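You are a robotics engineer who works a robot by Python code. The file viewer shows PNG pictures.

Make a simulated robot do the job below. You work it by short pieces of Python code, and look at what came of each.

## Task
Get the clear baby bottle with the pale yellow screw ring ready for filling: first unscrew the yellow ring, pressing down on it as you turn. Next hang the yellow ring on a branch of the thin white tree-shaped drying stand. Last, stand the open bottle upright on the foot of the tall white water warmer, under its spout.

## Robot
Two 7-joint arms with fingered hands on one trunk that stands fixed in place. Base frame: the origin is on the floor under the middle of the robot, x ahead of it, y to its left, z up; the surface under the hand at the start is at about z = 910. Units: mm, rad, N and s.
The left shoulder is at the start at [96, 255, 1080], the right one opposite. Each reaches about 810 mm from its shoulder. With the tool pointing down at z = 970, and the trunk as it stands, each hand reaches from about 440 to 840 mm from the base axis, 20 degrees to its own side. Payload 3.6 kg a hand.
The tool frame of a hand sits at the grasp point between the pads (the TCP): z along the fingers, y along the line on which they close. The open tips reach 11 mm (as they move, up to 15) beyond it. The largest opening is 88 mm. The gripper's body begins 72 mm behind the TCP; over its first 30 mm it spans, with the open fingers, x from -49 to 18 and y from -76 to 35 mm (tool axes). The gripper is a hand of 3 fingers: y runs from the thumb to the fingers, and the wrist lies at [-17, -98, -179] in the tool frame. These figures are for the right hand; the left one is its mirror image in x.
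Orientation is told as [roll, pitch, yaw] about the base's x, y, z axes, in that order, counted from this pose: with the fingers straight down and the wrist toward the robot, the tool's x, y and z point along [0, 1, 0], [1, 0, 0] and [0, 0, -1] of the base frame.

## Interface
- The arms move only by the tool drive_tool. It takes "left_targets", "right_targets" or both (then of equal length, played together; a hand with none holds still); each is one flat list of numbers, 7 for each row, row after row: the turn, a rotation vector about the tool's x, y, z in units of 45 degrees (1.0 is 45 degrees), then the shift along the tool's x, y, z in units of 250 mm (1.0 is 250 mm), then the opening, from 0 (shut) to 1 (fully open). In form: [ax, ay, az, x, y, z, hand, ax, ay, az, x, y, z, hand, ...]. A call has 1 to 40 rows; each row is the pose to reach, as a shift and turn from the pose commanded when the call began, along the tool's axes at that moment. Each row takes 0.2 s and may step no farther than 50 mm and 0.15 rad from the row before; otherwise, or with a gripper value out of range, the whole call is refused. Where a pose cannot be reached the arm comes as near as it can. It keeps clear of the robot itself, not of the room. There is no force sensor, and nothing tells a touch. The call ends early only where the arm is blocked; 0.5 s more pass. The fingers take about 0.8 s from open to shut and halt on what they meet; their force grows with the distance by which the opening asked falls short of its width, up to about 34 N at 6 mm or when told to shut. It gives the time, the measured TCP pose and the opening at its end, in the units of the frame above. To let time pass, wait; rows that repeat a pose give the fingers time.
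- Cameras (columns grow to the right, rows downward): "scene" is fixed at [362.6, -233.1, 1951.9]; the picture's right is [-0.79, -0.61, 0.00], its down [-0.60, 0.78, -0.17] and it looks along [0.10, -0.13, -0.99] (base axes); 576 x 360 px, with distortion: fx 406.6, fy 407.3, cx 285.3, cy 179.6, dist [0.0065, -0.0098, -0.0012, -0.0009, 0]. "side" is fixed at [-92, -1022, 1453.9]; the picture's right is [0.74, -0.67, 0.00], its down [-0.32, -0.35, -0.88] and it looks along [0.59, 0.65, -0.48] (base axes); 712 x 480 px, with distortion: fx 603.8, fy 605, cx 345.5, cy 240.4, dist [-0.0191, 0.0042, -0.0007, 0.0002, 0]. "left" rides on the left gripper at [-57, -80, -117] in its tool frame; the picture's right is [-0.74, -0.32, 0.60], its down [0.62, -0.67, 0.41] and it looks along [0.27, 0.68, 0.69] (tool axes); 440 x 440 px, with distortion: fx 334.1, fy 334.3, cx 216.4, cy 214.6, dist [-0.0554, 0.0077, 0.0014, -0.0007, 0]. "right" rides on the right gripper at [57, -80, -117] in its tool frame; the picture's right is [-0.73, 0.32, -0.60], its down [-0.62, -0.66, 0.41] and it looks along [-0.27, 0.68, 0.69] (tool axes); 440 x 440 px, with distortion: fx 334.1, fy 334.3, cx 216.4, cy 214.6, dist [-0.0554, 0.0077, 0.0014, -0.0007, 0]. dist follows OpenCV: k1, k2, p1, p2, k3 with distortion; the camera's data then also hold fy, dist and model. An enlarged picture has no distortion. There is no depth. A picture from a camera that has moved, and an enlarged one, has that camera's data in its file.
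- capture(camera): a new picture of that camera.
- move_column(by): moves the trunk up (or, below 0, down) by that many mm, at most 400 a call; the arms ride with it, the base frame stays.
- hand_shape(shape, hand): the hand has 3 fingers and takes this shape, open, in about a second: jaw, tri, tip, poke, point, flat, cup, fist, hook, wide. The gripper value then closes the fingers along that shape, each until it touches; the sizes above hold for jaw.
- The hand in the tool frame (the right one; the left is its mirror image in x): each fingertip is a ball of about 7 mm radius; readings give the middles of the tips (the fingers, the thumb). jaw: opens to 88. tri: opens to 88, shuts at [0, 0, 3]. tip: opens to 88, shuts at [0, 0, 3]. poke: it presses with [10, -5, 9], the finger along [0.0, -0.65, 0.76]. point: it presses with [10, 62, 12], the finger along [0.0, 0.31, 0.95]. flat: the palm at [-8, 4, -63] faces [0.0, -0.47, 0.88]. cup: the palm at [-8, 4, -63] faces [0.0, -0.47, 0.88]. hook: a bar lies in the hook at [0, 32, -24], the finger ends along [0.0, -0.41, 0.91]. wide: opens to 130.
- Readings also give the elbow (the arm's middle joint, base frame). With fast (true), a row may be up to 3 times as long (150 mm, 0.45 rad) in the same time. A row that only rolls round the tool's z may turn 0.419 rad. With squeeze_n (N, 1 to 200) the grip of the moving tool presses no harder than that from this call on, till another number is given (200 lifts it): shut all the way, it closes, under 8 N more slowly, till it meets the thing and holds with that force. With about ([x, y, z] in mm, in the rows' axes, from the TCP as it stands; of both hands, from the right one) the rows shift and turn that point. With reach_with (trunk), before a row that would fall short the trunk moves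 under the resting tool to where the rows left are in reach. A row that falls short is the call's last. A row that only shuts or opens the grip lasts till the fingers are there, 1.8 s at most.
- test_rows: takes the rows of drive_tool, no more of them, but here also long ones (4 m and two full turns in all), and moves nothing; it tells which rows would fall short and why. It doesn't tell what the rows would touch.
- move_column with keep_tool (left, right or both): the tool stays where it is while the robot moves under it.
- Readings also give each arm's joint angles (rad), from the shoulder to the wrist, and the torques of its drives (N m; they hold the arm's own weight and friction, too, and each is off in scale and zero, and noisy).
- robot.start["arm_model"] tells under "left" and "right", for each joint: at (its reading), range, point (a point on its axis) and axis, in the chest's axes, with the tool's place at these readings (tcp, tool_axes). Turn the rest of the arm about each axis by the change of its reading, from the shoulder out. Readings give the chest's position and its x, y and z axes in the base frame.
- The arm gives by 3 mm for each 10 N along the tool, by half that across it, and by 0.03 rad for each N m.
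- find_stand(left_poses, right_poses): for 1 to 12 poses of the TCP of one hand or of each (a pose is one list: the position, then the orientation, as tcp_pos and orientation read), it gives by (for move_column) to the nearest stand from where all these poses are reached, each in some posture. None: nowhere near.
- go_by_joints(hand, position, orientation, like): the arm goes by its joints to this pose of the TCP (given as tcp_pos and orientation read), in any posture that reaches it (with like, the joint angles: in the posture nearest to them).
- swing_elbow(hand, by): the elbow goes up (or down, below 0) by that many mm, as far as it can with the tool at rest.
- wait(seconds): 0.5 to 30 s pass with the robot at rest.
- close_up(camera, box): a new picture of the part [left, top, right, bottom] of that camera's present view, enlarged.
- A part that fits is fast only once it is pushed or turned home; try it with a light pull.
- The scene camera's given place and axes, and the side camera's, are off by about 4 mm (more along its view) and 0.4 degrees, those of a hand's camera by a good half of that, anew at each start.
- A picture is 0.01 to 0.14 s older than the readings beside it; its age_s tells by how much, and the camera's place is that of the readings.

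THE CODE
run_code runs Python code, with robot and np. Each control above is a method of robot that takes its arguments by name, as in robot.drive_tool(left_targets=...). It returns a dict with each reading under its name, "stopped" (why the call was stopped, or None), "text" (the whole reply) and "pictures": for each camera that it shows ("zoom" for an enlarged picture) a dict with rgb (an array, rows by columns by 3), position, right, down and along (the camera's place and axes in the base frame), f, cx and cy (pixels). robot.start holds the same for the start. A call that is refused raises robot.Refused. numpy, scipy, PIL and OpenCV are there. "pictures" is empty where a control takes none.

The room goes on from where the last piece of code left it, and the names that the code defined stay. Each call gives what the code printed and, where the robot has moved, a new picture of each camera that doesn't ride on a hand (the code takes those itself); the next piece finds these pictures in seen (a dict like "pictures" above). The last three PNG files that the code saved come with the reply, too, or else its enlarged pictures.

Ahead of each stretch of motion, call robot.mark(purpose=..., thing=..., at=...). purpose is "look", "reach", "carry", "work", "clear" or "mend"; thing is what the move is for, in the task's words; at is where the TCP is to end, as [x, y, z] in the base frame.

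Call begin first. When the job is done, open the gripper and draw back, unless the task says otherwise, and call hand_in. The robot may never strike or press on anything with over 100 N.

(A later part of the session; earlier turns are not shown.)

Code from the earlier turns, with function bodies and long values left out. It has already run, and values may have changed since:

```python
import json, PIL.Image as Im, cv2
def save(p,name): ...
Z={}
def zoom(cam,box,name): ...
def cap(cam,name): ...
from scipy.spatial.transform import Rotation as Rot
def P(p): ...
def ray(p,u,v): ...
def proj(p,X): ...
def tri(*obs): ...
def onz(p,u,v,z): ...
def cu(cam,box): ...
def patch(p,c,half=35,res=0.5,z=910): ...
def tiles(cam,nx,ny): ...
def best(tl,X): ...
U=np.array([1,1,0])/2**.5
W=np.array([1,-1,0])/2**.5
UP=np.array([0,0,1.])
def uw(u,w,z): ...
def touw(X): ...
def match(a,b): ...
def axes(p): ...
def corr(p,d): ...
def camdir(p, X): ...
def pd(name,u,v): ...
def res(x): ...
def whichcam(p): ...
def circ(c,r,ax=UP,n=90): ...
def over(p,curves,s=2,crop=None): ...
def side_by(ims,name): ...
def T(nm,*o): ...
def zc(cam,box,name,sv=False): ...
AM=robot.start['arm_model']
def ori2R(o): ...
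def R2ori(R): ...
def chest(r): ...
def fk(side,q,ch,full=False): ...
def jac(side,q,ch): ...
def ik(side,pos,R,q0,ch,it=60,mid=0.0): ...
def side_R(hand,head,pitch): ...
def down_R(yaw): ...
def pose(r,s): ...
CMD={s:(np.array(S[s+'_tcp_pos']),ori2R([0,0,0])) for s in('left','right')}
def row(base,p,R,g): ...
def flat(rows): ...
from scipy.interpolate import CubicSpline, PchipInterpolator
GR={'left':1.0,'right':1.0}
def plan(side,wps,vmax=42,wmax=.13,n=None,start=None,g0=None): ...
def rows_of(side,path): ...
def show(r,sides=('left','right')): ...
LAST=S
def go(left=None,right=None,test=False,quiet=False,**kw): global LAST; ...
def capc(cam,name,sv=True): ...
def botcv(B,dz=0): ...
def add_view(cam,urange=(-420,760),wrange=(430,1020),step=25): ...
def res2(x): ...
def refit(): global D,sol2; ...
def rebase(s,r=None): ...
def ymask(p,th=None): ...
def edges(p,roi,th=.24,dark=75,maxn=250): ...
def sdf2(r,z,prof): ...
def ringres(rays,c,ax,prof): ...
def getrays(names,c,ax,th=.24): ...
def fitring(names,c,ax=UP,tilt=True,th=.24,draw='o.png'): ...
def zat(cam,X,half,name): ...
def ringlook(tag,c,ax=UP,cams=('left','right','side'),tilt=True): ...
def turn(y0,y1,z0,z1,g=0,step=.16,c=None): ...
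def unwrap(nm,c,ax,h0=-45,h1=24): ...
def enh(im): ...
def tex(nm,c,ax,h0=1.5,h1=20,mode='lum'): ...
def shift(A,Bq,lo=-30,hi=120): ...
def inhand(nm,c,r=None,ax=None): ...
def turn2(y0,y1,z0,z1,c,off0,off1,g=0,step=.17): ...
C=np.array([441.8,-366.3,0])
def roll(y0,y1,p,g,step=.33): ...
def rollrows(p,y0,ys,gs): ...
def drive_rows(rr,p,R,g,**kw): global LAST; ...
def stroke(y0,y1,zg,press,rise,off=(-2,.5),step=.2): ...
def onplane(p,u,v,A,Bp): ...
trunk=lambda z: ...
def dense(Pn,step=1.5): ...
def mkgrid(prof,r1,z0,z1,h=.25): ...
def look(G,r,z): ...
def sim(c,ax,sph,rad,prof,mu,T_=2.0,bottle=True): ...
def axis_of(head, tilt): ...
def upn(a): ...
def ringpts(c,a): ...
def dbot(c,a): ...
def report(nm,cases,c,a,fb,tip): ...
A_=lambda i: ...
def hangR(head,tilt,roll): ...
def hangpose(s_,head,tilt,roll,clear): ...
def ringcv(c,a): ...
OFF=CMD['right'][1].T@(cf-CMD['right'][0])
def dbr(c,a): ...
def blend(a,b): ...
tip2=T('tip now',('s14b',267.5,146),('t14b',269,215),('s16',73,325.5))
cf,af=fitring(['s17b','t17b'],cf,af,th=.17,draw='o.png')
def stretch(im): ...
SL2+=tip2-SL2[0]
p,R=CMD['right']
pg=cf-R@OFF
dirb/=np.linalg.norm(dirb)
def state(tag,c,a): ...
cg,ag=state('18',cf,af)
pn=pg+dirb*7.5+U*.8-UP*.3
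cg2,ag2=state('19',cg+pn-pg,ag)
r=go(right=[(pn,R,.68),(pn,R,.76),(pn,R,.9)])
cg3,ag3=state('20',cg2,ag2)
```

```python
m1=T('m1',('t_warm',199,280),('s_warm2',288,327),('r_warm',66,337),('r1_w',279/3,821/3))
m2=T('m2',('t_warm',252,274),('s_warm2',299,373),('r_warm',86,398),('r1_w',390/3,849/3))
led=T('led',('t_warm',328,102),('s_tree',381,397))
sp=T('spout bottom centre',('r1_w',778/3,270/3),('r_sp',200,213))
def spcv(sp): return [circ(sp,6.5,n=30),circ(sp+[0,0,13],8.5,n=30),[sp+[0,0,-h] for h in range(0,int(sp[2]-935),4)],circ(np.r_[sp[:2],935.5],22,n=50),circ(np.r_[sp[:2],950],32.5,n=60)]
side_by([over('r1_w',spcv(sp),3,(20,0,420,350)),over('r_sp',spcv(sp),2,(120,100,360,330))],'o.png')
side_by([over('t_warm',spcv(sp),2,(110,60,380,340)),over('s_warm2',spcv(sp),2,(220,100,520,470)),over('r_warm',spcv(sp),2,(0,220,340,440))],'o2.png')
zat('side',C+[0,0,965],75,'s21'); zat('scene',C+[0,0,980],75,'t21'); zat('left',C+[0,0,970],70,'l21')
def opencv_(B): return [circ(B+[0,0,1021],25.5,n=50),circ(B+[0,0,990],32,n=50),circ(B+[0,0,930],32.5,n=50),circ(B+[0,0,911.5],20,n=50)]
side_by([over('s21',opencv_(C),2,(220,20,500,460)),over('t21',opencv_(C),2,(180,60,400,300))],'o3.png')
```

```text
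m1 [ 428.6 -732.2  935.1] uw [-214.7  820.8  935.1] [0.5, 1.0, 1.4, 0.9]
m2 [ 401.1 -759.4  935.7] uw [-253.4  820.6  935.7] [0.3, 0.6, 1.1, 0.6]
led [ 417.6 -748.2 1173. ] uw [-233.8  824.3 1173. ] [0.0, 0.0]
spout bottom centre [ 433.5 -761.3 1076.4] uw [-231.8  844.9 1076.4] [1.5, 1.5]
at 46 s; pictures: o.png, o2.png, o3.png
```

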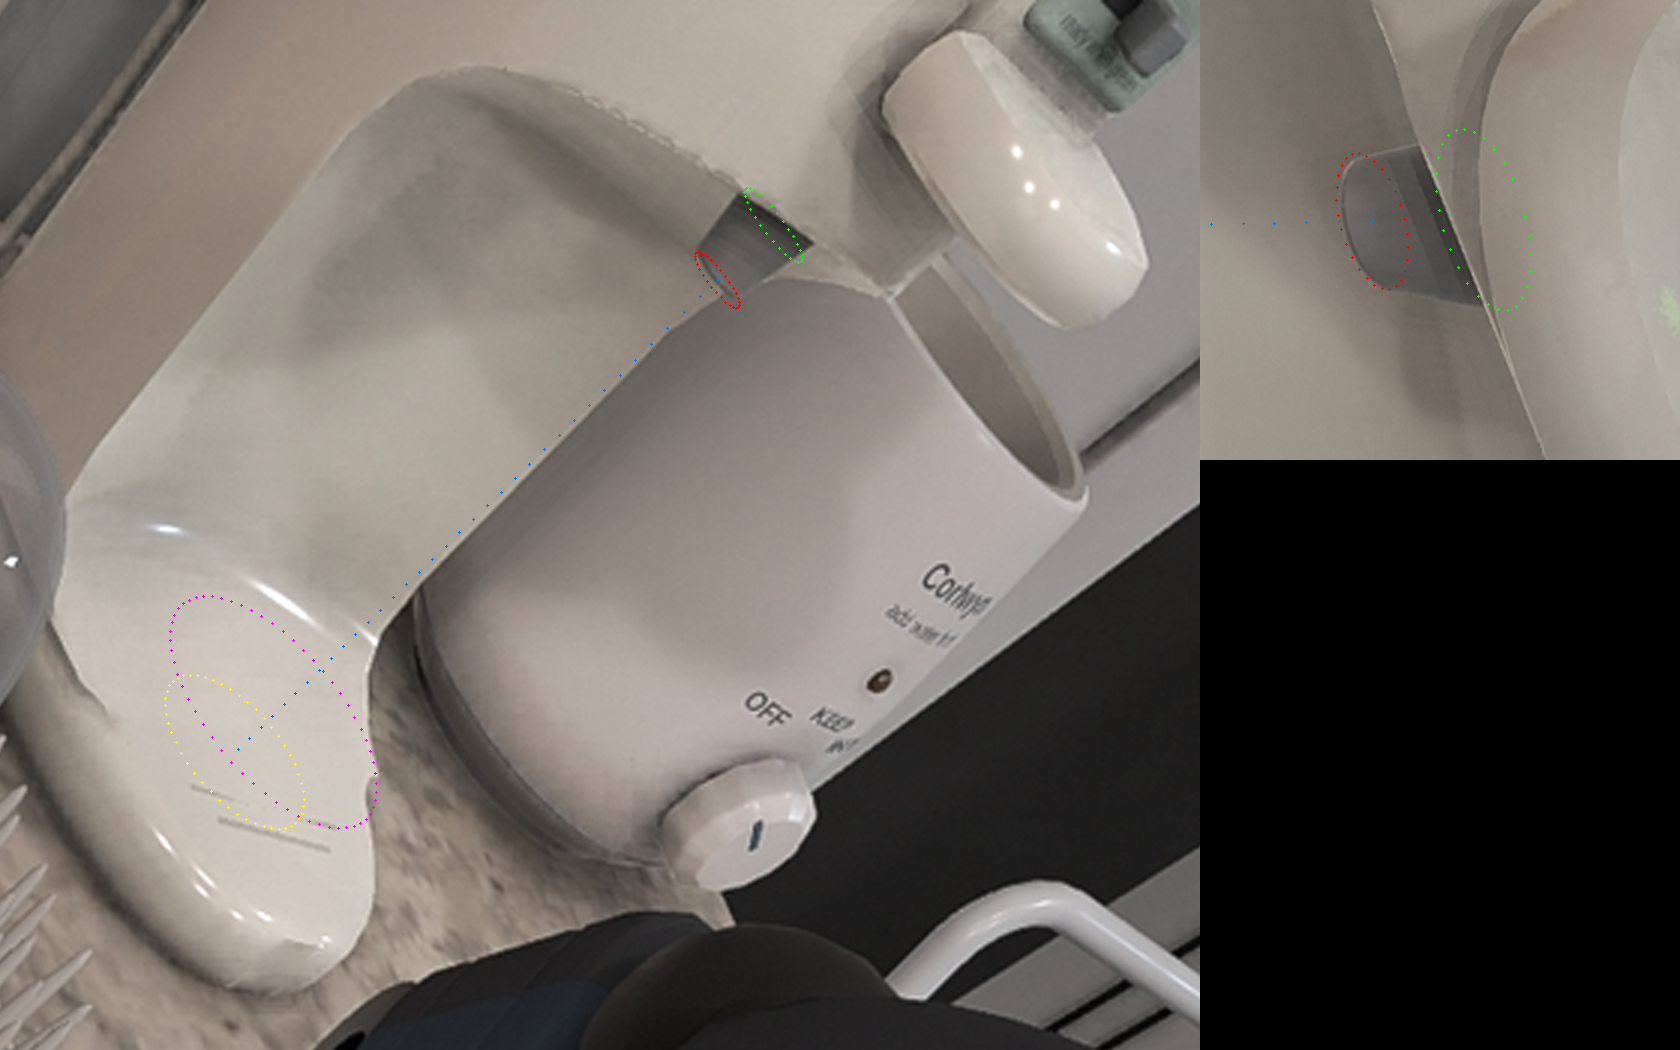

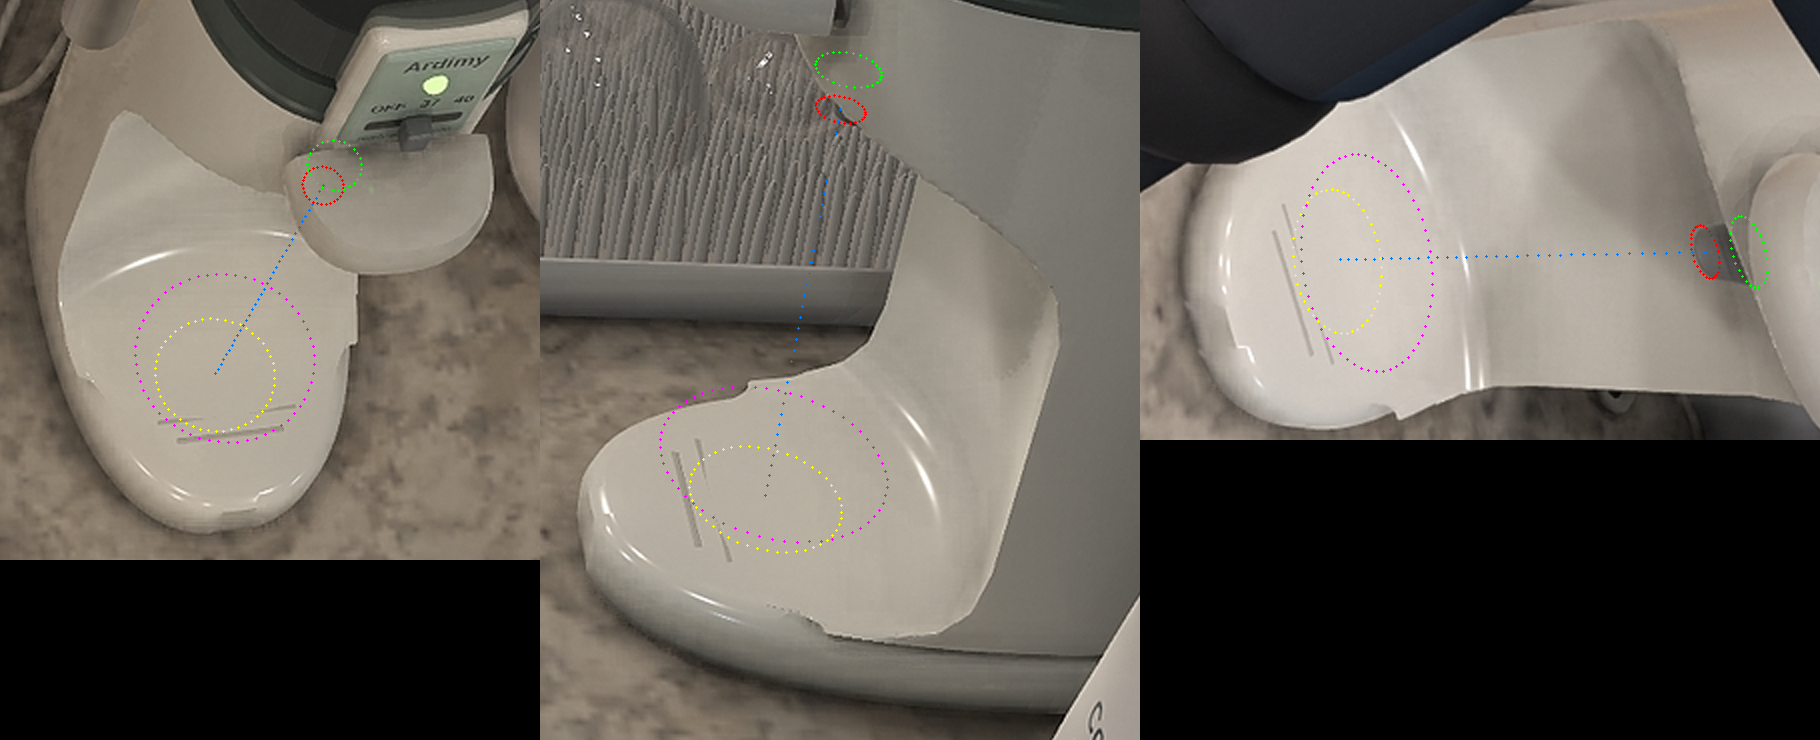

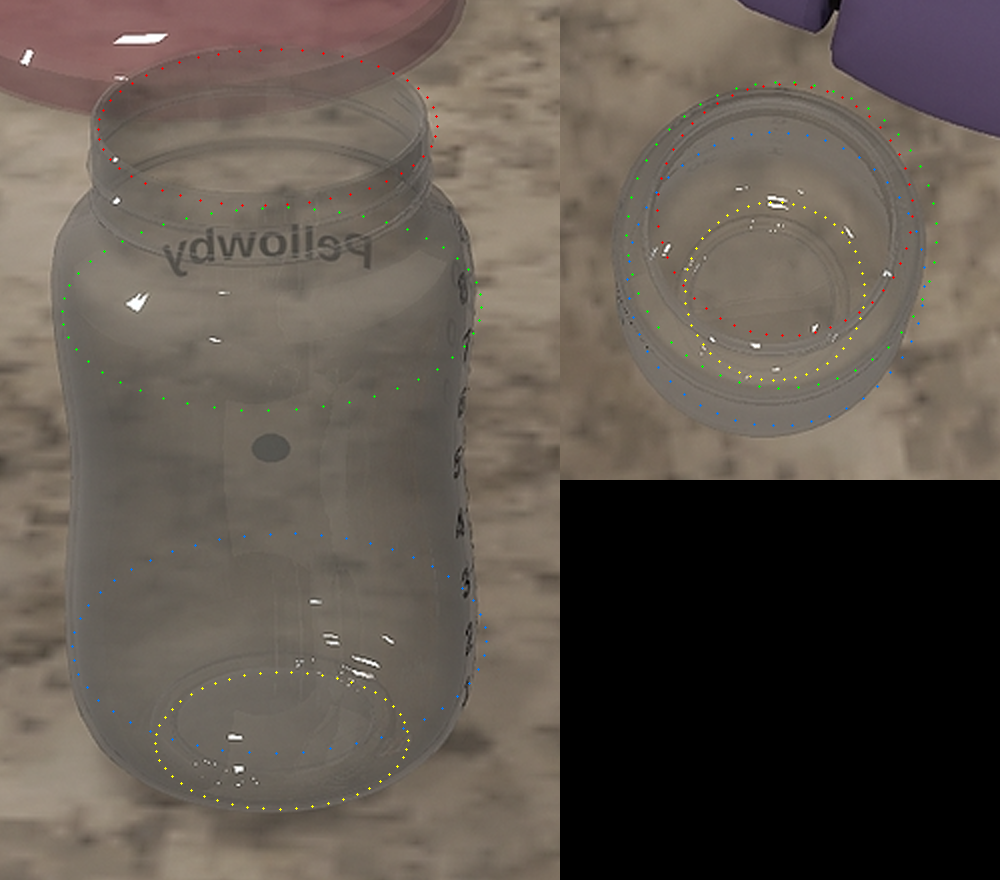

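```python
B=np.array([442.6,-363.7,0]); SP=uw(-234,847,0); ZF=935.5; ZC=911.0
CH=chest(LAST); qR=np.array(LAST['right_joint angles']); rg=np.array(AM['right']['range'])
def gR(head,pitch,natural): return hangR(head,pitch,180 if natural else 0)
def margin(q): return np.minimum(q-rg[:,0],rg[:,1]-q)
resu=[]
seeds=[qR,np.array([.3,1.,0,2.2,0,-.8,0]),np.array([.3,1.2,.2,2.2,1.5,-1,-1]),np.array([.3,.6,0,2.2,0,.8,0]),np.array([0,1.8,.5,2.2,1.2,-1,1.5]),np.array([.3,.8,0,2.2,0,-.8,-2.5])]
for nat in(0,1):
  for pitch in(25,40):
    for head in(-60,-30,0,30,60,90,120):
        R=gR(head,pitch,nat); p=B+[0,0,968]; b=None
        for sd in seeds:
            q,e,pts=ik('right',p,R,sd,CH,mid=.08)
            if e<1:
                sc=np.abs(q-qR).sum()-3*min(margin(q).min(),.4)
                if b is None or sc<b[0]: b=(sc,q,pts)
        if b: print('nat',nat,'pitch',pitch,'head',head,b[1],'marg',margin(b[1]).min().round(2),'dq',np.abs(b[1]-qR).sum().round(1),'wrist',touw(b[2][5]),'elbow',touw(b[2][3]))
        else: print('nat',nat,'pitch',pitch,'head',head,'none')
```

```text
nat 0 pitch 25 head -60 [ 0.62 -0.04 -0.23  2.3  -1.21 -1.85 -0.85] marg 0.15 dq 10.5 wrist [ 141.1  407.9 1058.8] elbow [ 11.  343.7 808.4]
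nat 0 pitch 25 head -30 none
nat 0 pitch 25 head 0 none
nat 0 pitch 25 head 30 none
nat 0 pitch 25 head 60 [-0.62  1.19  0.94  2.18  2.28 -0.86 -2.22] marg 0.34 dq 6.7 wrist [-127.4  577.3 1058.9] elbow [-362.5  417.6 1003.7]
nat 0 pitch 25 head 90 [-0.94  1.53  1.08  1.79 -0.37  1.3   0.32] marg 0.21 dq 5.7 wrist [ -99.3  667.9 1058.9] elbow [-319.9  481.1 1073.8]
nat 0 pitch 25 head 120 [-0.97  1.88  0.97  1.43 -0.26  1.79 -0.03] marg 0.18 dq 5.1 wrist [ -29.6  732.4 1058.9] elbow [-234.   534.3 1111.8]
nat 0 pitch 40 head -60 [-0.63  2.36  0.79  2.35  1.13 -1.87  1.33] marg 0.13 dq 4.6 wrist [ 116.2  422.4 1095.9] elbow [-121.3  526.1 1224.7]
nat 0 pitch 40 head -30 none
nat 0 pitch 40 head 0 none
nat 0 pitch 40 head 30 [-0.58  1.23  0.99  2.44  1.46 -0.84 -1.  ] marg 0.08 dq 4.9 wrist [ -92.   509.8 1095.9] elbow [-357.1  428.9 1012.1]
nat 0 pitch 40 head 60 [-0.68  1.34  1.04  2.12  2.23 -0.98 -1.93] marg 0.39 dq 5.9 wrist [-102.4  591.8 1095.9] elbow [-347.8  448.6 1040.3]
nat 0 pitch 40 head 90 [-0.68  1.61  0.9   1.79  2.62 -1.36 -2.53] marg 0.25 dq 6.7 wrist [ -70.5  668.  1095.9] elbow [-302.7  495.3 1089.9]
nat 0 pitch 40 head 120 [-1.    1.89  1.13  1.48 -0.45  1.79  0.24] marg 0.15 dq 5.6 wrist [  -4.7  718.  1095.9] elbow [-229.1  536.1 1114.5]
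nat 1 pitch 25 head -60 none
nat 1 pitch 25 head -30 [ 0.74 -0.36  0.05  1.85  1.19  1.97 -0.99] marg 0.03 dq 10.7 wrist [ 225.1  472.5 1028.3] elbow [ 90.4 293.8 844.8]
nat 1 pitch 25 head 0 [ 0.49 -0.3  -0.13  2.26  1.52  1.72 -1.26] marg 0.1 dq 11.3 wrist [ 153.6  400.9 1028.3] elbow [ 36.4 259.9 804.3]
nat 1 pitch 25 head 30 none
nat 1 pitch 25 head 60 none
nat 1 pitch 25 head 90 none
nat 1 pitch 25 head 120 [-0.75  1.14  0.95  2.19  2.   -0.57  0.6 ] marg 0.32 dq 5.1 wrist [-139.7  570.1 1028.4] elbow [-373.3  400.8 1004.6]
nat 1 pitch 40 head -60 none
nat 1 pitch 40 head -30 [ 2.39  0.48 -2.45  1.86  1.96 -1.98 -2.11] marg 0.03 dq 13.9 wrist [ 214.4  491.  1070.1] elbow [ -27.5  512.  1227.7]
nat 1 pitch 40 head 0 [ 0.65 -0.34 -0.04  2.23 -1.61 -1.87  1.59] marg 0.06 dq 11.8 wrist [ 153.6  422.3 1070.1] elbow [ 73.3 282.9 829.5]
nat 1 pitch 40 head 30 none
nat 1 pitch 40 head 60 none
nat 1 pitch 40 head 90 none
nat 1 pitch 40 head 120 [-0.75  1.21  1.06  2.25  1.67 -0.75  0.86] marg 0.26 dq 4.7 wrist [-121.2  559.4 1070.1] elbow [-367.4  416.3 1018.4]
at 46 s; pictures: none, as the robot has not moved
```

```python
def planR(side,wps,**k):
    # like plan, but turns piecewise (for turns over half a circle)
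    st=k.get('start') or CMD[side]; vmax=k.get('vmax',42); wmax=k.get('wmax',.13)
    ps=[st[0]]+[np.array(w[0],float) for w in wps]; Rs=[st[1]]+[w[1] for w in wps]; gs=[k.get('g0',GR[side])]+[w[2] for w in wps]
    seg=[max(np.linalg.norm(ps[i+1]-ps[i])/(wps[i][3] if len(wps[i])>3 else vmax),np.linalg.norm(Rot.from_matrix(Rs[i].T@Rs[i+1]).as_rotvec())/wmax,1e-3) for i in range(len(wps))]
    s=np.r_[0,np.cumsum(seg)]; fp=PchipInterpolator(s,np.array(ps)); fg=PchipInterpolator(s,gs)
    Q=Rot.from_matrix(np.array(Rs)).as_quat()
    for i in range(1,len(Q)):
        if Q[i]@Q[i-1]<0: Q[i]*=-1
    Q0=Rot.from_quat(Q[0]).inv().as_quat()
    mul=lambda a,b:np.r_[a[3]*b[:3]+b[3]*a[:3]+np.cross(a[:3],b[:3]),a[3]*b[3]-a[:3]@b[:3]]
    fq=PchipInterpolator(s,np.array([mul(q,Q0) for q in Q])); N=int(np.ceil(s[-1]))+1
    while True:
        kk=np.arange(N)+.5; v=np.minimum(1,np.minimum(kk/1.5,(N-kk)/2.0)); t=np.cumsum(v)/v.sum()*s[-1]
        out=[(fp(x),Rot.from_quat(fq(x)).as_matrix()@Rs[0],float(np.clip(fg(x),0,1))) for x in t]; prev=[(ps[0],Rs[0])]+out[:-1]
        if all(np.linalg.norm(a[0]-b[0])<=48 and np.linalg.norm(Rot.from_matrix(a[1].T@b[1]).as_rotvec())<=.147 for a,b in zip(out,prev)): return out
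        N+=1
def trace(path,q,every=2):
    for i,w_ in enumerate(path):
        q,e,pts=ik('right',w_[0],w_[1],q,CH,mid=.06)
        if i%every==0 or i==len(path)-1 or e>1: print(i,touw(w_[0]),'cam',touw(w_[0]+w_[1]@[57,-80,-117]),'wr',touw(pts[5]),'el',touw(pts[3]),q,round(e,1))
    return q
PIT=28; HP=108
Rg=gR(HP,PIT,1); pgr=B+[0,0,966]; p,R=CMD['right']
print('turn',np.degrees(Rot.from_matrix(Rg@R.T).as_rotvec()),np.degrees(Rot.from_matrix(Rg@R.T).magnitude()))
def slerp(Ra,Rb,f): return Rot.from_rotvec(f*Rot.from_matrix(Rb@Ra.T).as_rotvec()).as_matrix()@Ra
pre=pgr-Rg[:,2]*70
wps=[(p-R[:,2]*55,R,.95,22),(uw(110,690,1115),slerp(R,Rg,.45),1),(pgr-Rg[:,2]*105+[0,0,35]+W*15,slerp(R,Rg,.9),1),(pre,Rg,1,30)]
pathA=planR('right',wps); print(len(pathA)); q=trace(pathA,qR); q=trace([(pgr,Rg,1)],q)
Rp=gR(5,PIT,1); ppl=SP+[0,0,966-ZC+ZF]
pathB=planR('right',[(pgr+[0,0,25],Rg,0,15),(uw(-120,625,1005),gR(55,PIT,1),0),(ppl-W*105+[0,0,12],Rp,0)],start=(pgr,Rg),g0=0); print(len(pathB)); q=trace(pathB,q); q=trace([(ppl,Rp,0)],q)
```

```text
turn [129.82 -13.87 -28.74] 133.68712929341962
27
0 [ 220.3  865.9 1089.1] cam [ 210.5  713.5 1091.2] wr [ 213.7  685.3 1184.9] el [ -36.4  541.2 1162.7] [-1.03  2.54  1.25  1.    0.78 -1.04 -0.1 ] 0.1
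1 [ 232.9  849.  1098.4] cam [ 223.1  696.5 1100.5] wr [ 225.4  668.  1194. ] el [ -31.8  544.2 1145.8] [-1.12  2.54  1.49  1.04  0.65 -1.15 -0.17] 1.0
2 [ 240.7  833.9 1105.8] cam [ 230.9  681.4 1107.9] wr [ 231.   652.4 1200.8] el [ -31.9  544.  1146.8] [-1.12  2.54  1.52  1.09  0.63 -1.21 -0.16] 3.3
4 [ 233.   817.8 1110.1] cam [ 224.3  665.3 1115.2] wr [ 225.2  639.2 1209.6] el [ -44.3  539.5 1174.6] [-0.99  2.52  1.31  1.18  0.76 -1.21 -0.04] 0.0
6 [ 210.5  793.1 1112.2] cam [ 205.6  641.7 1132. ] wr [ 195.3  625.1 1228. ] el [ -78.6  534.7 1203.1] [-0.83  2.44  1.15  1.34  0.94 -1.2   0.13] 0.0
8 [ 180.1  761.3 1113.7] cam [ 177.4  614.6 1156.4] wr [ 148.9  612.  1250.1] el [-126.6  529.6 1217.2] [-0.68  2.32  1.08  1.51  1.1  -1.21  0.31] 0.0
10 [ 147.2  727.6 1114.6] cam [ 141.4  590.3 1181.4] wr [  93.2  601.  1266. ] el [-180.7  521.9 1215.9] [-0.54  2.17  1.03  1.66  1.26 -1.2   0.47] 0.0
12 [ 117.1  697.1 1115. ] cam [ 103.9  571.1 1200.2] wr [  39.9  590.8 1271.8] el [-229.4  512.1 1200.5] [-0.41  2.02  0.97  1.79  1.37 -1.19  0.59] 0.0
14 [  88.8  672.7 1113.2] cam [  66.9  557.  1210.6] wr [  -7.9  581.7 1268.9] el [-269.1  502.1 1172.9] [-0.28  1.86  0.93  1.9   1.44 -1.2   0.68] 0.0
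16 [  52.   650.7 1105.3] cam [  18.4  547.3 1212.6] wr [ -65.8  575.  1254.5] el [-306.3  489.9 1117.8] [-0.15  1.64  0.9   2.    1.49 -1.26  0.73] 0.0
18 [  14.2  632.5 1092.2] cam [ -33.8  542.5 1205.9] wr [-124.9  570.4 1228.8] el [-325.5  473.  1044.1] [-0.07  1.39  0.96  2.08  1.53 -1.36  0.76] 0.0
20 [ -16.6  619.7 1074.9] cam [ -80.1  542.8 1190.6] wr [-174.7  568.  1194. ] el [-330.6  447.9  981.7] [-0.08  1.17  1.06  2.12  1.58 -1.41  0.79] 0.0
22 [ -31.9  614.  1054.6] cam [-110.2  548.4 1168.2] wr [-205.   568.7 1153.8] el [-332.   419.7  940.6] [-0.13  1.01  1.11  2.13  1.63 -1.38  0.82] 0.0
24 [ -18.7  601.3 1021.7] cam [-110.1  544.8 1130.4] wr [-202.5  559.  1101.1] el [-327.8  388.3  903.8] [-0.17  0.86  1.06  2.2   1.61 -1.27  0.89] 0.0
26 [ -3.  589.2 998.9] cam [-100.5  536.8 1104.1] wr [-191.   547.5 1068. ] el [-322.2  367.6  883.1] [-0.19  0.77  0.99  2.26  1.57 -1.19  0.92] 0.0
0 [ 55.8 570.1 966. ] cam [ -41.7  517.7 1071.3] wr [-132.2  528.4 1035.2] el [-313.2  369.3  874.9] [-0.17  0.76  0.74  2.35  1.34 -1.04  1.06] 0.0
20
0 [ 55.8 570.1 971.1] cam [ -41.7  517.7 1076.4] wr [-132.2  528.4 1040.3] el [-313.3  372.5  876.9] [-0.17  0.77  0.75  2.36  1.35 -1.05  1.07] 0.0
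2 [ 55.1 570.2 992.2] cam [ -42.3  517.5 1097.5] wr [-132.8  527.9 1061.4] el [-314.7  385.5  886.9] [-0.14  0.82  0.78  2.37  1.37 -1.08  1.13] 0.0
4 [ 28.8 573.9 998. ] cam [ -61.3  509.5 1103.2] wr [-152.4  508.6 1067.1] el [-319.9  365.5  879.5] [-0.2   0.76  0.9   2.43  1.3  -1.13  1.21] 0.0
6 [ -21.5  583.7 1001.9] cam [ -92.9  499.  1107.2] wr [-185.9  486.4 1071.2] el [-327.7  332.4  871.2] [-0.28  0.67  1.08  2.48  1.22 -1.19  1.3 ] 11.8
7 [ -49.8  591.  1003.3] cam [-108.1  496.9 1108.5] wr [-203.1  480.3 1073. ] el [-330.4  319.   869.1] [-0.31  0.63  1.16  2.48  1.17 -1.21  1.35] 22.4
8 [ -77.1  600.2 1004.2] cam [-121.   498.6 1109.5] wr [-215.7  474.9 1074.8] el [-329.8  310.4  865.7] [-0.32  0.6   1.22  2.48  1.1  -1.25  1.4 ] 29.8
9 [-101.   611.2 1004.8] cam [-130.9  504.6 1110.1] wr [-221.8  472.1 1076.3] el [-327.   308.   862.3] [-0.31  0.59  1.25  2.48  1.01 -1.29  1.46] 33.2
10 [-119.2  624.2 1005. ] cam [-136.6  514.9 1110.3] wr [-220.2  472.8 1077.3] el [-323.9  311.8  860.3] [-0.29  0.59  1.24  2.48  0.89 -1.33  1.53] 32.3
11 [-133.3  638.4 1005. ] cam [-139.6  527.8 1110.3] wr [-213.2  476.2 1077.7] el [-320.8  319.2  859.6] [-0.26  0.6   1.21  2.48  0.75 -1.38  1.61] 28.0
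12 [-147.6  652.6 1005. ] cam [-142.4  542.  1110.2] wr [-203.4  480.3 1077.4] el [-316.9  328.   858.9] [-0.23  0.62  1.16  2.48  0.61 -1.43  1.69] 21.6
13 [-161.9  667.1 1004.9] cam [-145.   557.7 1110.1] wr [-191.3  484.7 1076.2] el [-309.9  338.2  856.5] [-0.19  0.63  1.1   2.48  0.45 -1.5   1.76] 12.2
14 [-176.3  681.7 1004.7] cam [-147.5  574.8 1110. ] wr [-178.6  489.2 1073.9] el [-305.1  346.8  855.9] [-0.16  0.64  1.03  2.48  0.29 -1.56  1.83] 0.0
16 [-205.2  711.4 1004. ] cam [-153.2  613.6 1109.2] wr [-164.4  523.3 1073.1] el [-289.6  375.9  857.7] [-0.04  0.69  0.91  2.37  0.05 -1.67  1.9 ] 0.0
18 [-230.4  738.1 1002.7] cam [-159.8  652.8 1108. ] wr [-152.5  562.  1071.9] el [-259.8  404.5  854. ] [ 0.13  0.7   0.79  2.23 -0.18 -1.72  1.9 ] 0.0
19 [-234.   742.  1002.5] cam [-161.   658.8 1107.8] wr [-151.   568.2 1071.7] el [-242.7  409.9  847.4] [ 0.2   0.66  0.78  2.21 -0.25 -1.72  1.85] 0.0
0 [-234.   847.   990.5] cam [-161.   763.8 1095.8] wr [-151.   673.2 1059.7] el [-218.5  459.6  876.5] [ 0.43  0.75  0.61  1.76 -0.29 -1.47  1.91] 0.0
at 46 s; pictures: none, as the robot has not moved
```

```python
real=[[0.414,1.705,0.841,1.887,1.824,-1.911,0.44],[-0.115,2.426,0.578,2.049,1.881,-1.763,2.347],[-0.199,2.416,0.531,2.122,1.808,-1.665,2.445],[-0.045,2.126,0.492,2.328,1.454,-1.463,1.812],[0.133,1.684,0.389,2.065,1.97,-1.168,-0.244],[-0.527,2.164,0.726,1.559,2.595,-1.742,-1.955],[-0.689,2.515,0.81,1.307,0.951,-0.904,0.049],[-0.949,2.545,1.08,1.0,0.874,-0.97,-0.068]]
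md=rg.mean(1); hf=(rg[:,1]-rg[:,0])/2
for q in real:
    q=np.array(q); J=jac('right',q,CH)[2]; J[:3]/=200; nv=np.linalg.svd(J)[2][-1]; nv*=np.sign(nv[0]); s=(q-md)/hf
    print(nv,'g2',(nv@(s/hf)).round(3),'g4',(nv@(s**3/hf)).round(3),'g8',(nv@(s**7/hf)).round(3))
def trace2(path,q,ch,mid):
    out=[]
    for w_ in path:
        q,e,pts=ik('right',w_[0],w_[1],q,ch,mid=mid); out.append((q,e,pts))
    el=np.array([touw(o[2][3]) for o in out]); cl=np.hypot(np.maximum(0,410-el[:,1]),np.maximum(0,el[:,2]-911))
    return q,max(o[1] for o in out),cl.min(),min(margin(o[0]).min() for o in out[len(out)//4:]),el[-1]
for dz in(0,120,200):
  ch=(CH[0]+[-dz*.1,0,dz],CH[1])
  for PIT in(25,40):
    for HP in(95,120):
      for mid in(0,.1):
        Rg=gR(HP,PIT,1); Rp=gR(0,PIT,1); st=(p-R[:,2]*55,R)
        pa=planR('right',[(uw(110,690,1115),slerp(R,Rg,.45),1),(pgr-Rg[:,2]*105+[0,0,35]+W*15,slerp(R,Rg,.9),1),(pgr,Rg,1)],start=st)
        pb=planR('right',[(pgr+[0,0,25],Rg,0,15),(uw(-120,665,1010),gR(50,PIT,1),0),(ppl-W*90+[0,0,12],Rp,0),(ppl,Rp,0)],start=(pgr,Rg),g0=0)
        a=trace2(pa,qR,ch,mid); b=trace2(pb,a[0],ch,mid)
        print(dz,PIT,HP,mid,'A err %.0f clear %.0f marg %.2f'%a[1:4],a[4],'| B err %.0f clear %.0f marg %.2f'%b[1:4],b[4])
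```

```text
[ 0.65  0.08 -0.74  0.    0.07  0.12 -0.03] g2 -0.192 g4 -0.057 g8 -0.042
[ 0.36  0.42 -0.58 -0.    0.25  0.51 -0.17] g2 -0.091 g4 0.012 g8 0.032
[ 0.35  0.44 -0.56 -0.    0.25  0.54 -0.13] g2 -0.068 g4 0.036 g8 0.061
[ 0.42  0.42 -0.61  0.    0.17  0.5   0.06] g2 -0.083 g4 -0.009 g8 -0.003
[ 0.61  0.17 -0.73  0.    0.13  0.18 -0.08] g2 -0.127 g4 -0.012 g8 0.001
[ 0.42  0.26 -0.72 -0.    0.3   0.2  -0.33] g2 -0.011 g4 0.038 g8 0.025
[ 0.34  0.26 -0.72  0.    0.31  0.33  0.3 ] g2 -0.082 g4 0.062 g8 0.109
[ 0.32  0.14 -0.76  0.    0.42  0.25  0.25] g2 -0.187 g4 -0.054 g8 0.01
0 25 95 0 A err 5 clear 74 marg 0.03 [-378.9  368.3  972.6] | B err 19 clear 70 marg 0.03 [-333.   465.6 1044.2]
0 25 95 0.1 A err 5 clear 14 marg 0.03 [-297.9  344.3  848.8] | B err 19 clear 0 marg 0.03 [-75.4 468.2 860.7]
0 25 120 0 A err 0 clear 118 marg 0.19 [-377.4  404.9 1031.9] | B err 7 clear 95 marg 0.03 [-333.9  466.5 1057.1]
0 25 120 0.1 A err 0 clear 7 marg 0.33 [-307.6  385.5  879.7] | B err 7 clear 0 marg 0.03 [-74.  468.3 861. ]
0 40 95 0 A err 13 clear 105 marg 0.03 [-375.2  409.1 1033.6] | B err 17 clear 128 marg 0.03 [-323.   478.3 1078.4]
0 40 95 0.1 A err 13 clear 14 marg 0.03 [-333.   402.4  923.1] | B err 17 clear 16 marg 0.03 [-305.9  481.3 1006. ]
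0 40 120 0 A err 0 clear 126 marg 0.20 [-371.6  416.7 1040.8] | B err 0 clear 122 marg 0.03 [-322.9  478.4 1076.5]
0 40 120 0.1 A err 0 clear 15 marg 0.26 [-327.1  413.6  926.3] | B err 0 clear 17 marg 0.03 [-306.7  481.2 1007.7]
120 25 95 0 A err 3 clear 139 marg 0.08 [-361.5  325.9 1022.1] | B err 0 clear 32 marg 0.12 [-182.   411.6  946.7]
120 25 95 0.1 A err 3 clear 111 marg 0.16 [-258.3  255.5  920.5] | B err 0 clear 27 marg 0.12 [-83.3 414.3 943.2]
120 25 120 0 A err 2 clear 213 marg 0.12 [-365.4  417.4 1124.2] | B err 0 clear 28 marg 0.03 [-167.2  410.9  943. ]
120 25 120 0.1 A err 2 clear 87 marg 0.37 [-287.7  332.2  953.5] | B err 0 clear 27 marg 0.15 [-83.4 414.3 943.2]
120 40 95 0 A err 3 clear 191 marg 0.10 [-372.7  394.2 1101.2] | B err 0 clear 146 marg 0.06 [-306.5  465.1 1090.7]
120 40 95 0.1 A err 3 clear 110 marg 0.10 [-296.9  308.   952.1] | B err 0 clear 24 marg 0.06 [-77.9 444.7 967.6]
120 40 120 0 A err 2 clear 250 marg 0.05 [-361.3  436.3 1172.8] | B err 0 clear 142 marg 0.08 [-304.3  463.7 1084.2]
120 40 120 0.1 A err 2 clear 93 marg 0.37 [-316.3  360.6  989.6] | B err 0 clear 24 marg 0.11 [-77.6 444.7 967.7]
200 25 95 0 A err 34 clear 190 marg 0.03 [-347.   312.6 1074.5] | B err 0 clear 99 marg 0.31 [ -84.7  395.2 1015.2]
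200 25 95 0.1 A err 34 clear 196 marg 0.23 [-257.9  233.9  997.2] | B err 0 clear 99 marg 0.31 [ -77.   396.4 1017.3]
200 25 120 0 A err 33 clear 234 marg 0.16 [-347.6  407.5 1145.3] | B err 0 clear 177 marg 0.04 [-277.5  427.8 1087.9]
200 25 120 0.1 A err 33 clear 142 marg 0.31 [-269.6  311.7 1014.1] | B err 0 clear 99 marg 0.33 [ -76.8  396.4 1017.3]
200 40 95 0 A err 34 clear 210 marg 0.14 [-357.7  362.3 1115.2] | B err 0 clear 132 marg 0.22 [-234.1  428.6 1061.1]
200 40 95 0.1 A err 34 clear 175 marg 0.15 [-276.8  264.2 1008.5] | B err 0 clear 97 marg 0.22 [ -95.8  419.4 1030. ]
200 40 120 0 A err 32 clear 303 marg 0.18 [-344.6  446.8 1213.8] | B err 47 clear 98 marg 0.03 [-106.9  418.4 1028.3]
200 40 120 0.1 A err 32 clear 152 marg 0.32 [-301.9  334.7 1042.8] | B err 0 clear 98 marg 0.26 [ -95.6  419.5 1030.1]
at 46 s; pictures: none, as the robot has not moved
```

```python
PIT=25; HP=108; Rg=gR(HP,PIT,1); p,R=CMD['right']
midp=uw(100,685,1110); midR=slerp(R,Rg,.42)
pa=planR('right',[(p-R[:,2]*46,R,.95,18),(midp,midR,1)])
t=robot.test_rows(right_targets=rows_of('right',pa))['text']; print(len(pa),t)
print([tuple(touw(w_[0])) for w_ in pa[:7]])
if 'every row' in t:
    robot.mark(purpose='clear',thing='yellow ring',at=[float(x) for x in midp])
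    r=go(right=pa,squeeze_n=200)
    cg4,ag4=state('22',cg3,ag3)
```

```text
17 every row is in reach
right fingertips at the last pose, as now bent (base frame): [[603.0, -403.0, 1113.0], [602.0, -422.0, 1117.0], [509.0, -414.0, 1098.0]]
[(np.float64(218.9), np.float64(867.8), np.float64(1088.1)), (np.float64(227.5), np.float64(856.9), np.float64(1094.3)), (np.float64(234.1), np.float64(846.0), np.float64(1100.0)), (np.float64(237.1), np.float64(837.4), np.float64(1103.8)), (np.float64(235.6), np.float64(832.2), np.float64(1105.2)), (np.float64(231.7), np.float64(826.2), np.float64(1106.1)), (np.float64(225.9), np.float64(818.5), np.float64(1106.9))]
t 50.3 stopped None chest [80.1, -1.0, 1081.8]
right [ 556.6 -412.4 1110.1] err [1.5 1.3 0.1] rot err(base) [0.003, -0.001, -0.003] open 87.6 
   q [-0.744, 1.895, 1.454, 1.887, 1.269, -1.375, 0.565] tau [7.29, 4.74, 4.61, -1.67, -0.48, 0.56, 0.08] elbow [202.7, -540.4, 1152.4]
ring [ 770.93 -473.43 1081.87] axis [-0.225, 0.917, 0.33] med res 0.22 {'s22b': 125, 't22b': 131}
ring [ 210.4  879.9 1081.9] [ 0.49 -0.81  0.33] bottle gap 2.9 tip h 31.4
top shift px (start = +40) 1 1 0.97
at 50 s; pictures: scene, side, o.png
```

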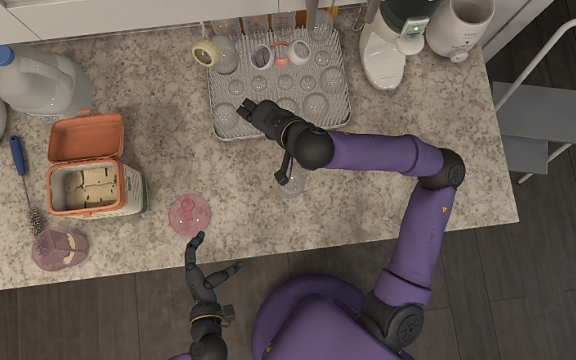

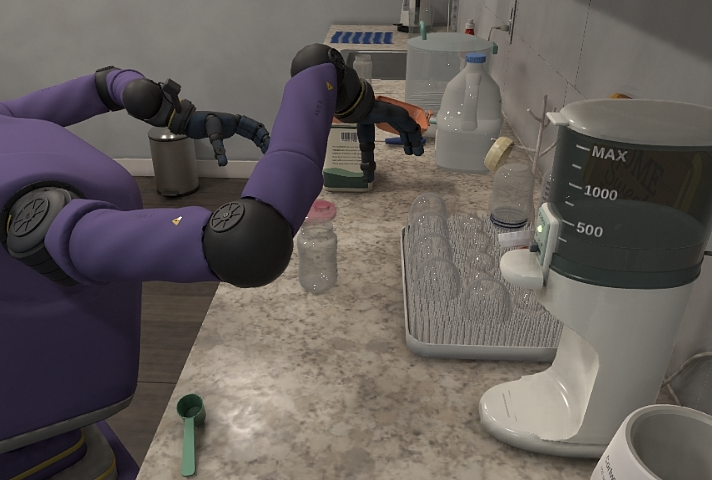

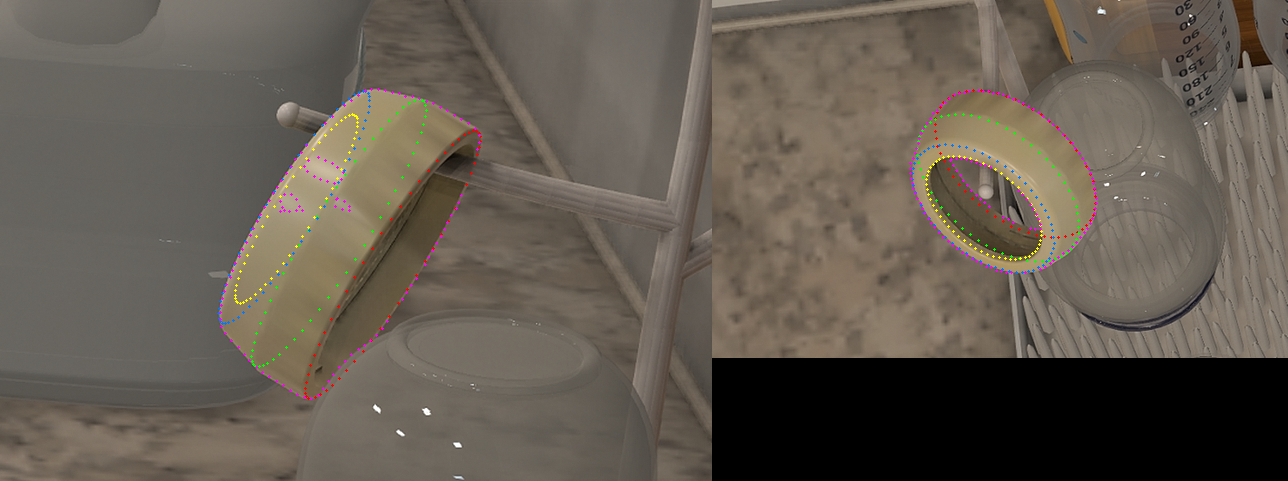

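```python
robot.mark(purpose='reach',thing='open baby bottle',at=[float(x) for x in pgr])
r=robot.move_column(by=210,keep_tool='right'); LAST=r; print(r['text'])
CH=chest(r); qR=np.array(r['right_joint angles']); show(r,['right'])
CMD['left']=pose(r,'left')
```

```text
t: 54.0
left_tcp_pos: [466.2, -140.3, 1281.0]
left_orientation: [-0.959, 0.0, 0.087]
left_opening: 82.9
left_shape: jaw
left_fingertips: [[-9.8, 50.5, 2.6], [9.9, 51.6, 2.9], [0.4, -52.0, 1.1]]
left_joint angles: [1.194, -0.014, -0.883, 1.864, 0.513, -1.452, 1.768]
left_joint torques: [12.48, -1.3, 5.16, 1.38, -0.65, 0.45, -0.08]
left_elbow: [328.7, 227.3, 1184.2]
right_tcp_pos: [556.7, -412.4, 1110.0]
right_orientation: [-0.205, -0.195, 0.015]
right_opening: 87.6
right_shape: jaw
right_fingertips: [[10.3, 50.2, 3.7], [-9.6, 50.7, 3.8], [-0.2, -51.2, 1.4]]
right_joint angles: [-1.157, 1.965, 1.03, 1.847, 0.824, -0.862, 0.96]
right_joint torques: [8.99, 2.51, 5.16, -1.0, -0.51, 0.36, 0.16]
right_elbow: [176.5, -533.5, 1329.1]
trunk travel left (down, up): [-435.0, 322.0]
chest position: [21.4, -1.7, 1294.3]
chest axes: [[0.9988, 0.0001, -0.0488], [0.0, 1.0, 0.0014], [0.0488, -0.0014, 0.9988]]
t 54.0 stopped None chest [21.4, -1.7, 1294.3]
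right [ 556.7 -412.4 1110. ] err [1.6 1.3 0. ] rot err(base) [0.003, -0.001, -0.001] open 87.6 
   q [-1.157, 1.965, 1.03, 1.847, 0.824, -0.862, 0.96] tau [8.99, 2.51, 5.16, -1.0, -0.51, 0.36, 0.16] elbow [176.5, -533.5, 1329.1]
at 54 s; pictures: scene, side
```

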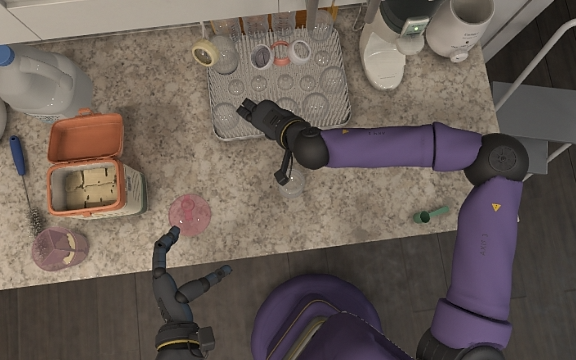

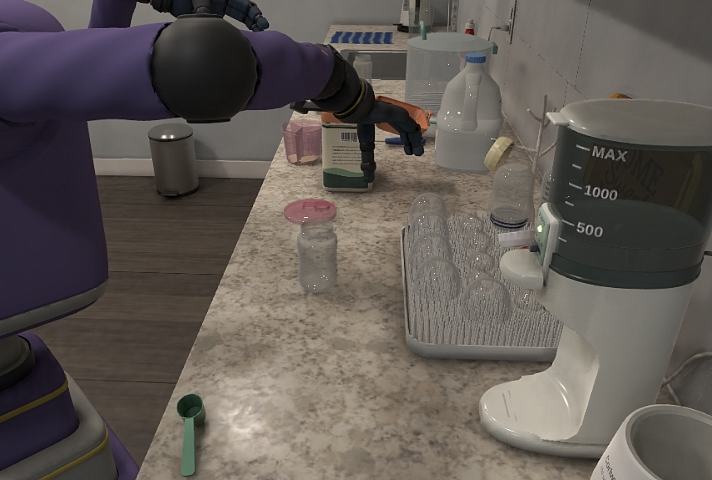

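```python
rebase('right'); p,R=CMD['right']
HS=np.array([[10,51,3,9],[-10,51,3,9],[10,53,-22,10],[-10,53,-22,10],[0,-51,2,10],[0,-48,-20,11],[0,-42,-50,14],[5,30,-55,16],[-20,30,-55,16],[-10,0,-85,25],[-25,-20,-100,25],[-15,-55,-130,38],[-17,-98,-179,50],[57,-80,-117,28]],float)
def hand_bottle(w_,Bc,z0=911):
    X=w_[0]+HS[:,:3]@w_[1].T; r_=np.hypot(*(X[:,:2]-Bc[:2]).T); return (np.hypot(np.maximum(0,r_-32.5),np.maximum(0,X[:,2]-z0-111))-HS[:,3]).min()
def hand_low(w_): X=w_[0]+HS[:,:3]@w_[1].T; return (X[:,2]-HS[:,3]).min()
def pathA_(HP,PIT):
    Rg=gR(HP,PIT,1); return planR('right',[(pgr-Rg[:,2]*95+[0,0,42]+W*12,slerp(R,Rg,.8),1),(pgr-Rg[:,2]*62,Rg,1,28)]),Rg
for PIT in(20,28):
  for HP in(60,75,90,105):
    for mid in(0,.1):
        pa,Rg=pathA_(HP,PIT); Rp=gR(0,PIT,1)
        pb=planR('right',[(pgr+[0,0,25],Rg,0,15),(uw(-120,650,1008),gR(HP*.45,PIT,1),0),(ppl-W*90+[0,0,12],Rp,0),(ppl,Rp,0)],start=(pgr,Rg),g0=0)
        a=trace2(pa+[(pgr,Rg,1)],qR,CH,mid); b=trace2(pb,a[0],CH,mid)
        print(PIT,HP,mid,len(pa),len(pb),'hb %.0f low %.0f'%(min(hand_bottle(w_,B) for w_ in pa),hand_low((pgr,Rg))),'A err %.0f clear %.0f marg %.2f'%a[1:4],a[0],'| B err %.0f clear %.0f marg %.2f'%b[1:4],b[0])
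```

```text
20 60 0 15 16 hb 31 low 947 A err 4 clear 171 marg 0.03 [-0.19  0.79 -0.4   2.07 -0.74 -1.03  2.88] | B err 0 clear 172 marg 0.03 [ 0.25  0.83 -0.09  1.16 -0.48 -1.2   2.96]
20 60 0.1 15 16 hb 31 low 947 A err 4 clear 208 marg 0.03 [-0.25 -0.11  0.28  2.07 -0.25 -0.47  1.59] | B err 0 clear 123 marg 0.31 [ 0.58  0.21  0.95  1.16 -1.27 -0.61  2.36]
20 75 0 14 18 hb 31 low 947 A err 0 clear 200 marg 0.03 [-0.36  0.45  0.08  2.03 -0.27 -0.43  2.09] | B err 0 clear 121 marg 0.32 [ 0.39  0.4   0.58  1.16 -0.99 -0.87  2.55]
20 75 0.1 14 18 hb 31 low 947 A err 0 clear 211 marg 0.14 [-0.27  0.04  0.35  2.03  0.45 -0.48  1.04] | B err 0 clear 125 marg 0.31 [ 0.6   0.19  0.99  1.16 -1.3  -0.58  2.35]
20 90 0 13 21 hb 31 low 947 A err 0 clear 188 marg 0.03 [-0.36  0.64  0.08  1.93  0.44 -0.21  1.55] | B err 0 clear 133 marg 0.23 [ 0.65  0.16  1.08  1.16 -1.37 -0.52  2.32]
20 90 0.1 13 21 hb 31 low 947 A err 0 clear 205 marg 0.30 [-0.25  0.21  0.39  1.93  1.04 -0.57  0.59] | B err 0 clear 128 marg 0.26 [ 0.62  0.18  1.03  1.16 -1.33 -0.56  2.34]
20 105 0 13 23 hb 31 low 947 A err 0 clear 198 marg 0.03 [-0.31  0.89 -0.04  1.78  2.19 -0.18 -0.04] | B err 0 clear 184 marg 0.14 [ 0.26  0.85 -0.12  1.16  2.68  1.21 -0.17]
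20 105 0.1 13 23 hb 31 low 947 A err 0 clear 178 marg 0.47 [-0.18  0.33  0.41  1.78  1.42 -0.78  0.26] | B err 0 clear 131 marg 0.23 [ 0.65  0.16  1.07  1.16 -1.36 -0.53  2.33]
28 60 0 15 16 hb 28 low 947 A err 16 clear 178 marg 0.03 [-0.11  0.88 -0.48  2.12 -0.54 -1.16  2.76] | B err 0 clear 179 marg 0.03 [ 0.29  0.93 -0.19  1.19 -0.26 -1.27  2.86]
28 60 0.1 15 16 hb 28 low 947 A err 16 clear 196 marg 0.03 [-0.25  0.01  0.19  2.12 -0.34 -0.71  1.69] | B err 0 clear 121 marg 0.27 [ 0.57  0.26  0.87  1.19 -1.06 -0.78  2.15]
28 75 0 13 18 hb 28 low 947 A err 0 clear 183 marg 0.03 [-0.33  0.7  -0.08  2.09 -0.32 -0.67  2.3 ] | B err 0 clear 144 marg 0.27 [ 0.3   0.66  0.22  1.19 -0.56 -1.16  2.58]
28 75 0.1 13 18 hb 28 low 947 A err 0 clear 207 marg 0.10 [-0.25  0.09  0.31  2.09  0.25 -0.64  1.19] | B err 0 clear 122 marg 0.27 [ 0.58  0.25  0.88  1.19 -1.07 -0.77  2.14]
28 90 0 13 21 hb 28 low 947 A err 0 clear 188 marg 0.03 [-0.36  0.73  0.05  2.    0.25 -0.38  1.73] | B err 0 clear 121 marg 0.30 [ 0.42  0.4   0.6   1.19 -0.86 -0.96  2.31]
28 90 0.1 13 21 hb 28 low 947 A err 0 clear 200 marg 0.27 [-0.24  0.24  0.37  2.    0.79 -0.68  0.77] | B err 0 clear 123 marg 0.30 [ 0.59  0.24  0.9   1.19 -1.08 -0.76  2.13]
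28 105 0 13 23 hb 28 low 947 A err 0 clear 258 marg 0.03 [-0.21  1.21 -0.34  1.86  2.04  0.1   0.27] | B err 72 clear 184 marg 0.03 [ 0.27  0.85 -0.06  1.19  2.79  1.25 -0.37]
28 105 0.1 13 23 hb 28 low 947 A err 0 clear 173 marg 0.44 [-0.2   0.4   0.36  1.86  1.23 -0.77  0.43] | B err 0 clear 123 marg 0.35 [ 0.59  0.23  0.91  1.19 -1.09 -0.75  2.13]
at 54 s; pictures: none, as the robot has not moved
```

```python
PIT=25;HP=80; pa,Rg=pathA_(HP,PIT)
t=robot.test_rows(right_targets=rows_of('right',pa+[(pgr,Rg,1)]))['text']; print(len(pa),t,min(hand_bottle(w_,B) for w_ in pa))
if 'every row' in t:
    r=go(right=pa)
    capc('right','r23'); zat('side',B+[0,0,965],90,'s23')
    side_by([over('r23',opencv_(B),2),over('s23',opencv_(B),2,(100,0,560,481))],'o.png')
```

```text
13 every row is in reach
right fingertips at the last pose, as now bent (base frame): [[477.0, -401.0, 973.0], [470.0, -406.0, 955.0], [413.0, -322.0, 965.0]] 29.395459888027418
t 57.0 stopped None chest [20.6, -1.7, 1291.9]
right [ 396.3 -395.7  991.2] err [-0.3  0.2 -1. ] rot err(base) [-0.002, 0.0, 0.003] open 87.6 
   q [-0.543, 0.475, 0.328, 2.192, 0.33, -0.459, 1.552] tau [-0.31, 4.21, 2.45, 5.01, -0.09, 0.72, 0.08] elbow [-93.5, -406.6, 1047.1]
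at 57 s; pictures: scene, side, o.png
```

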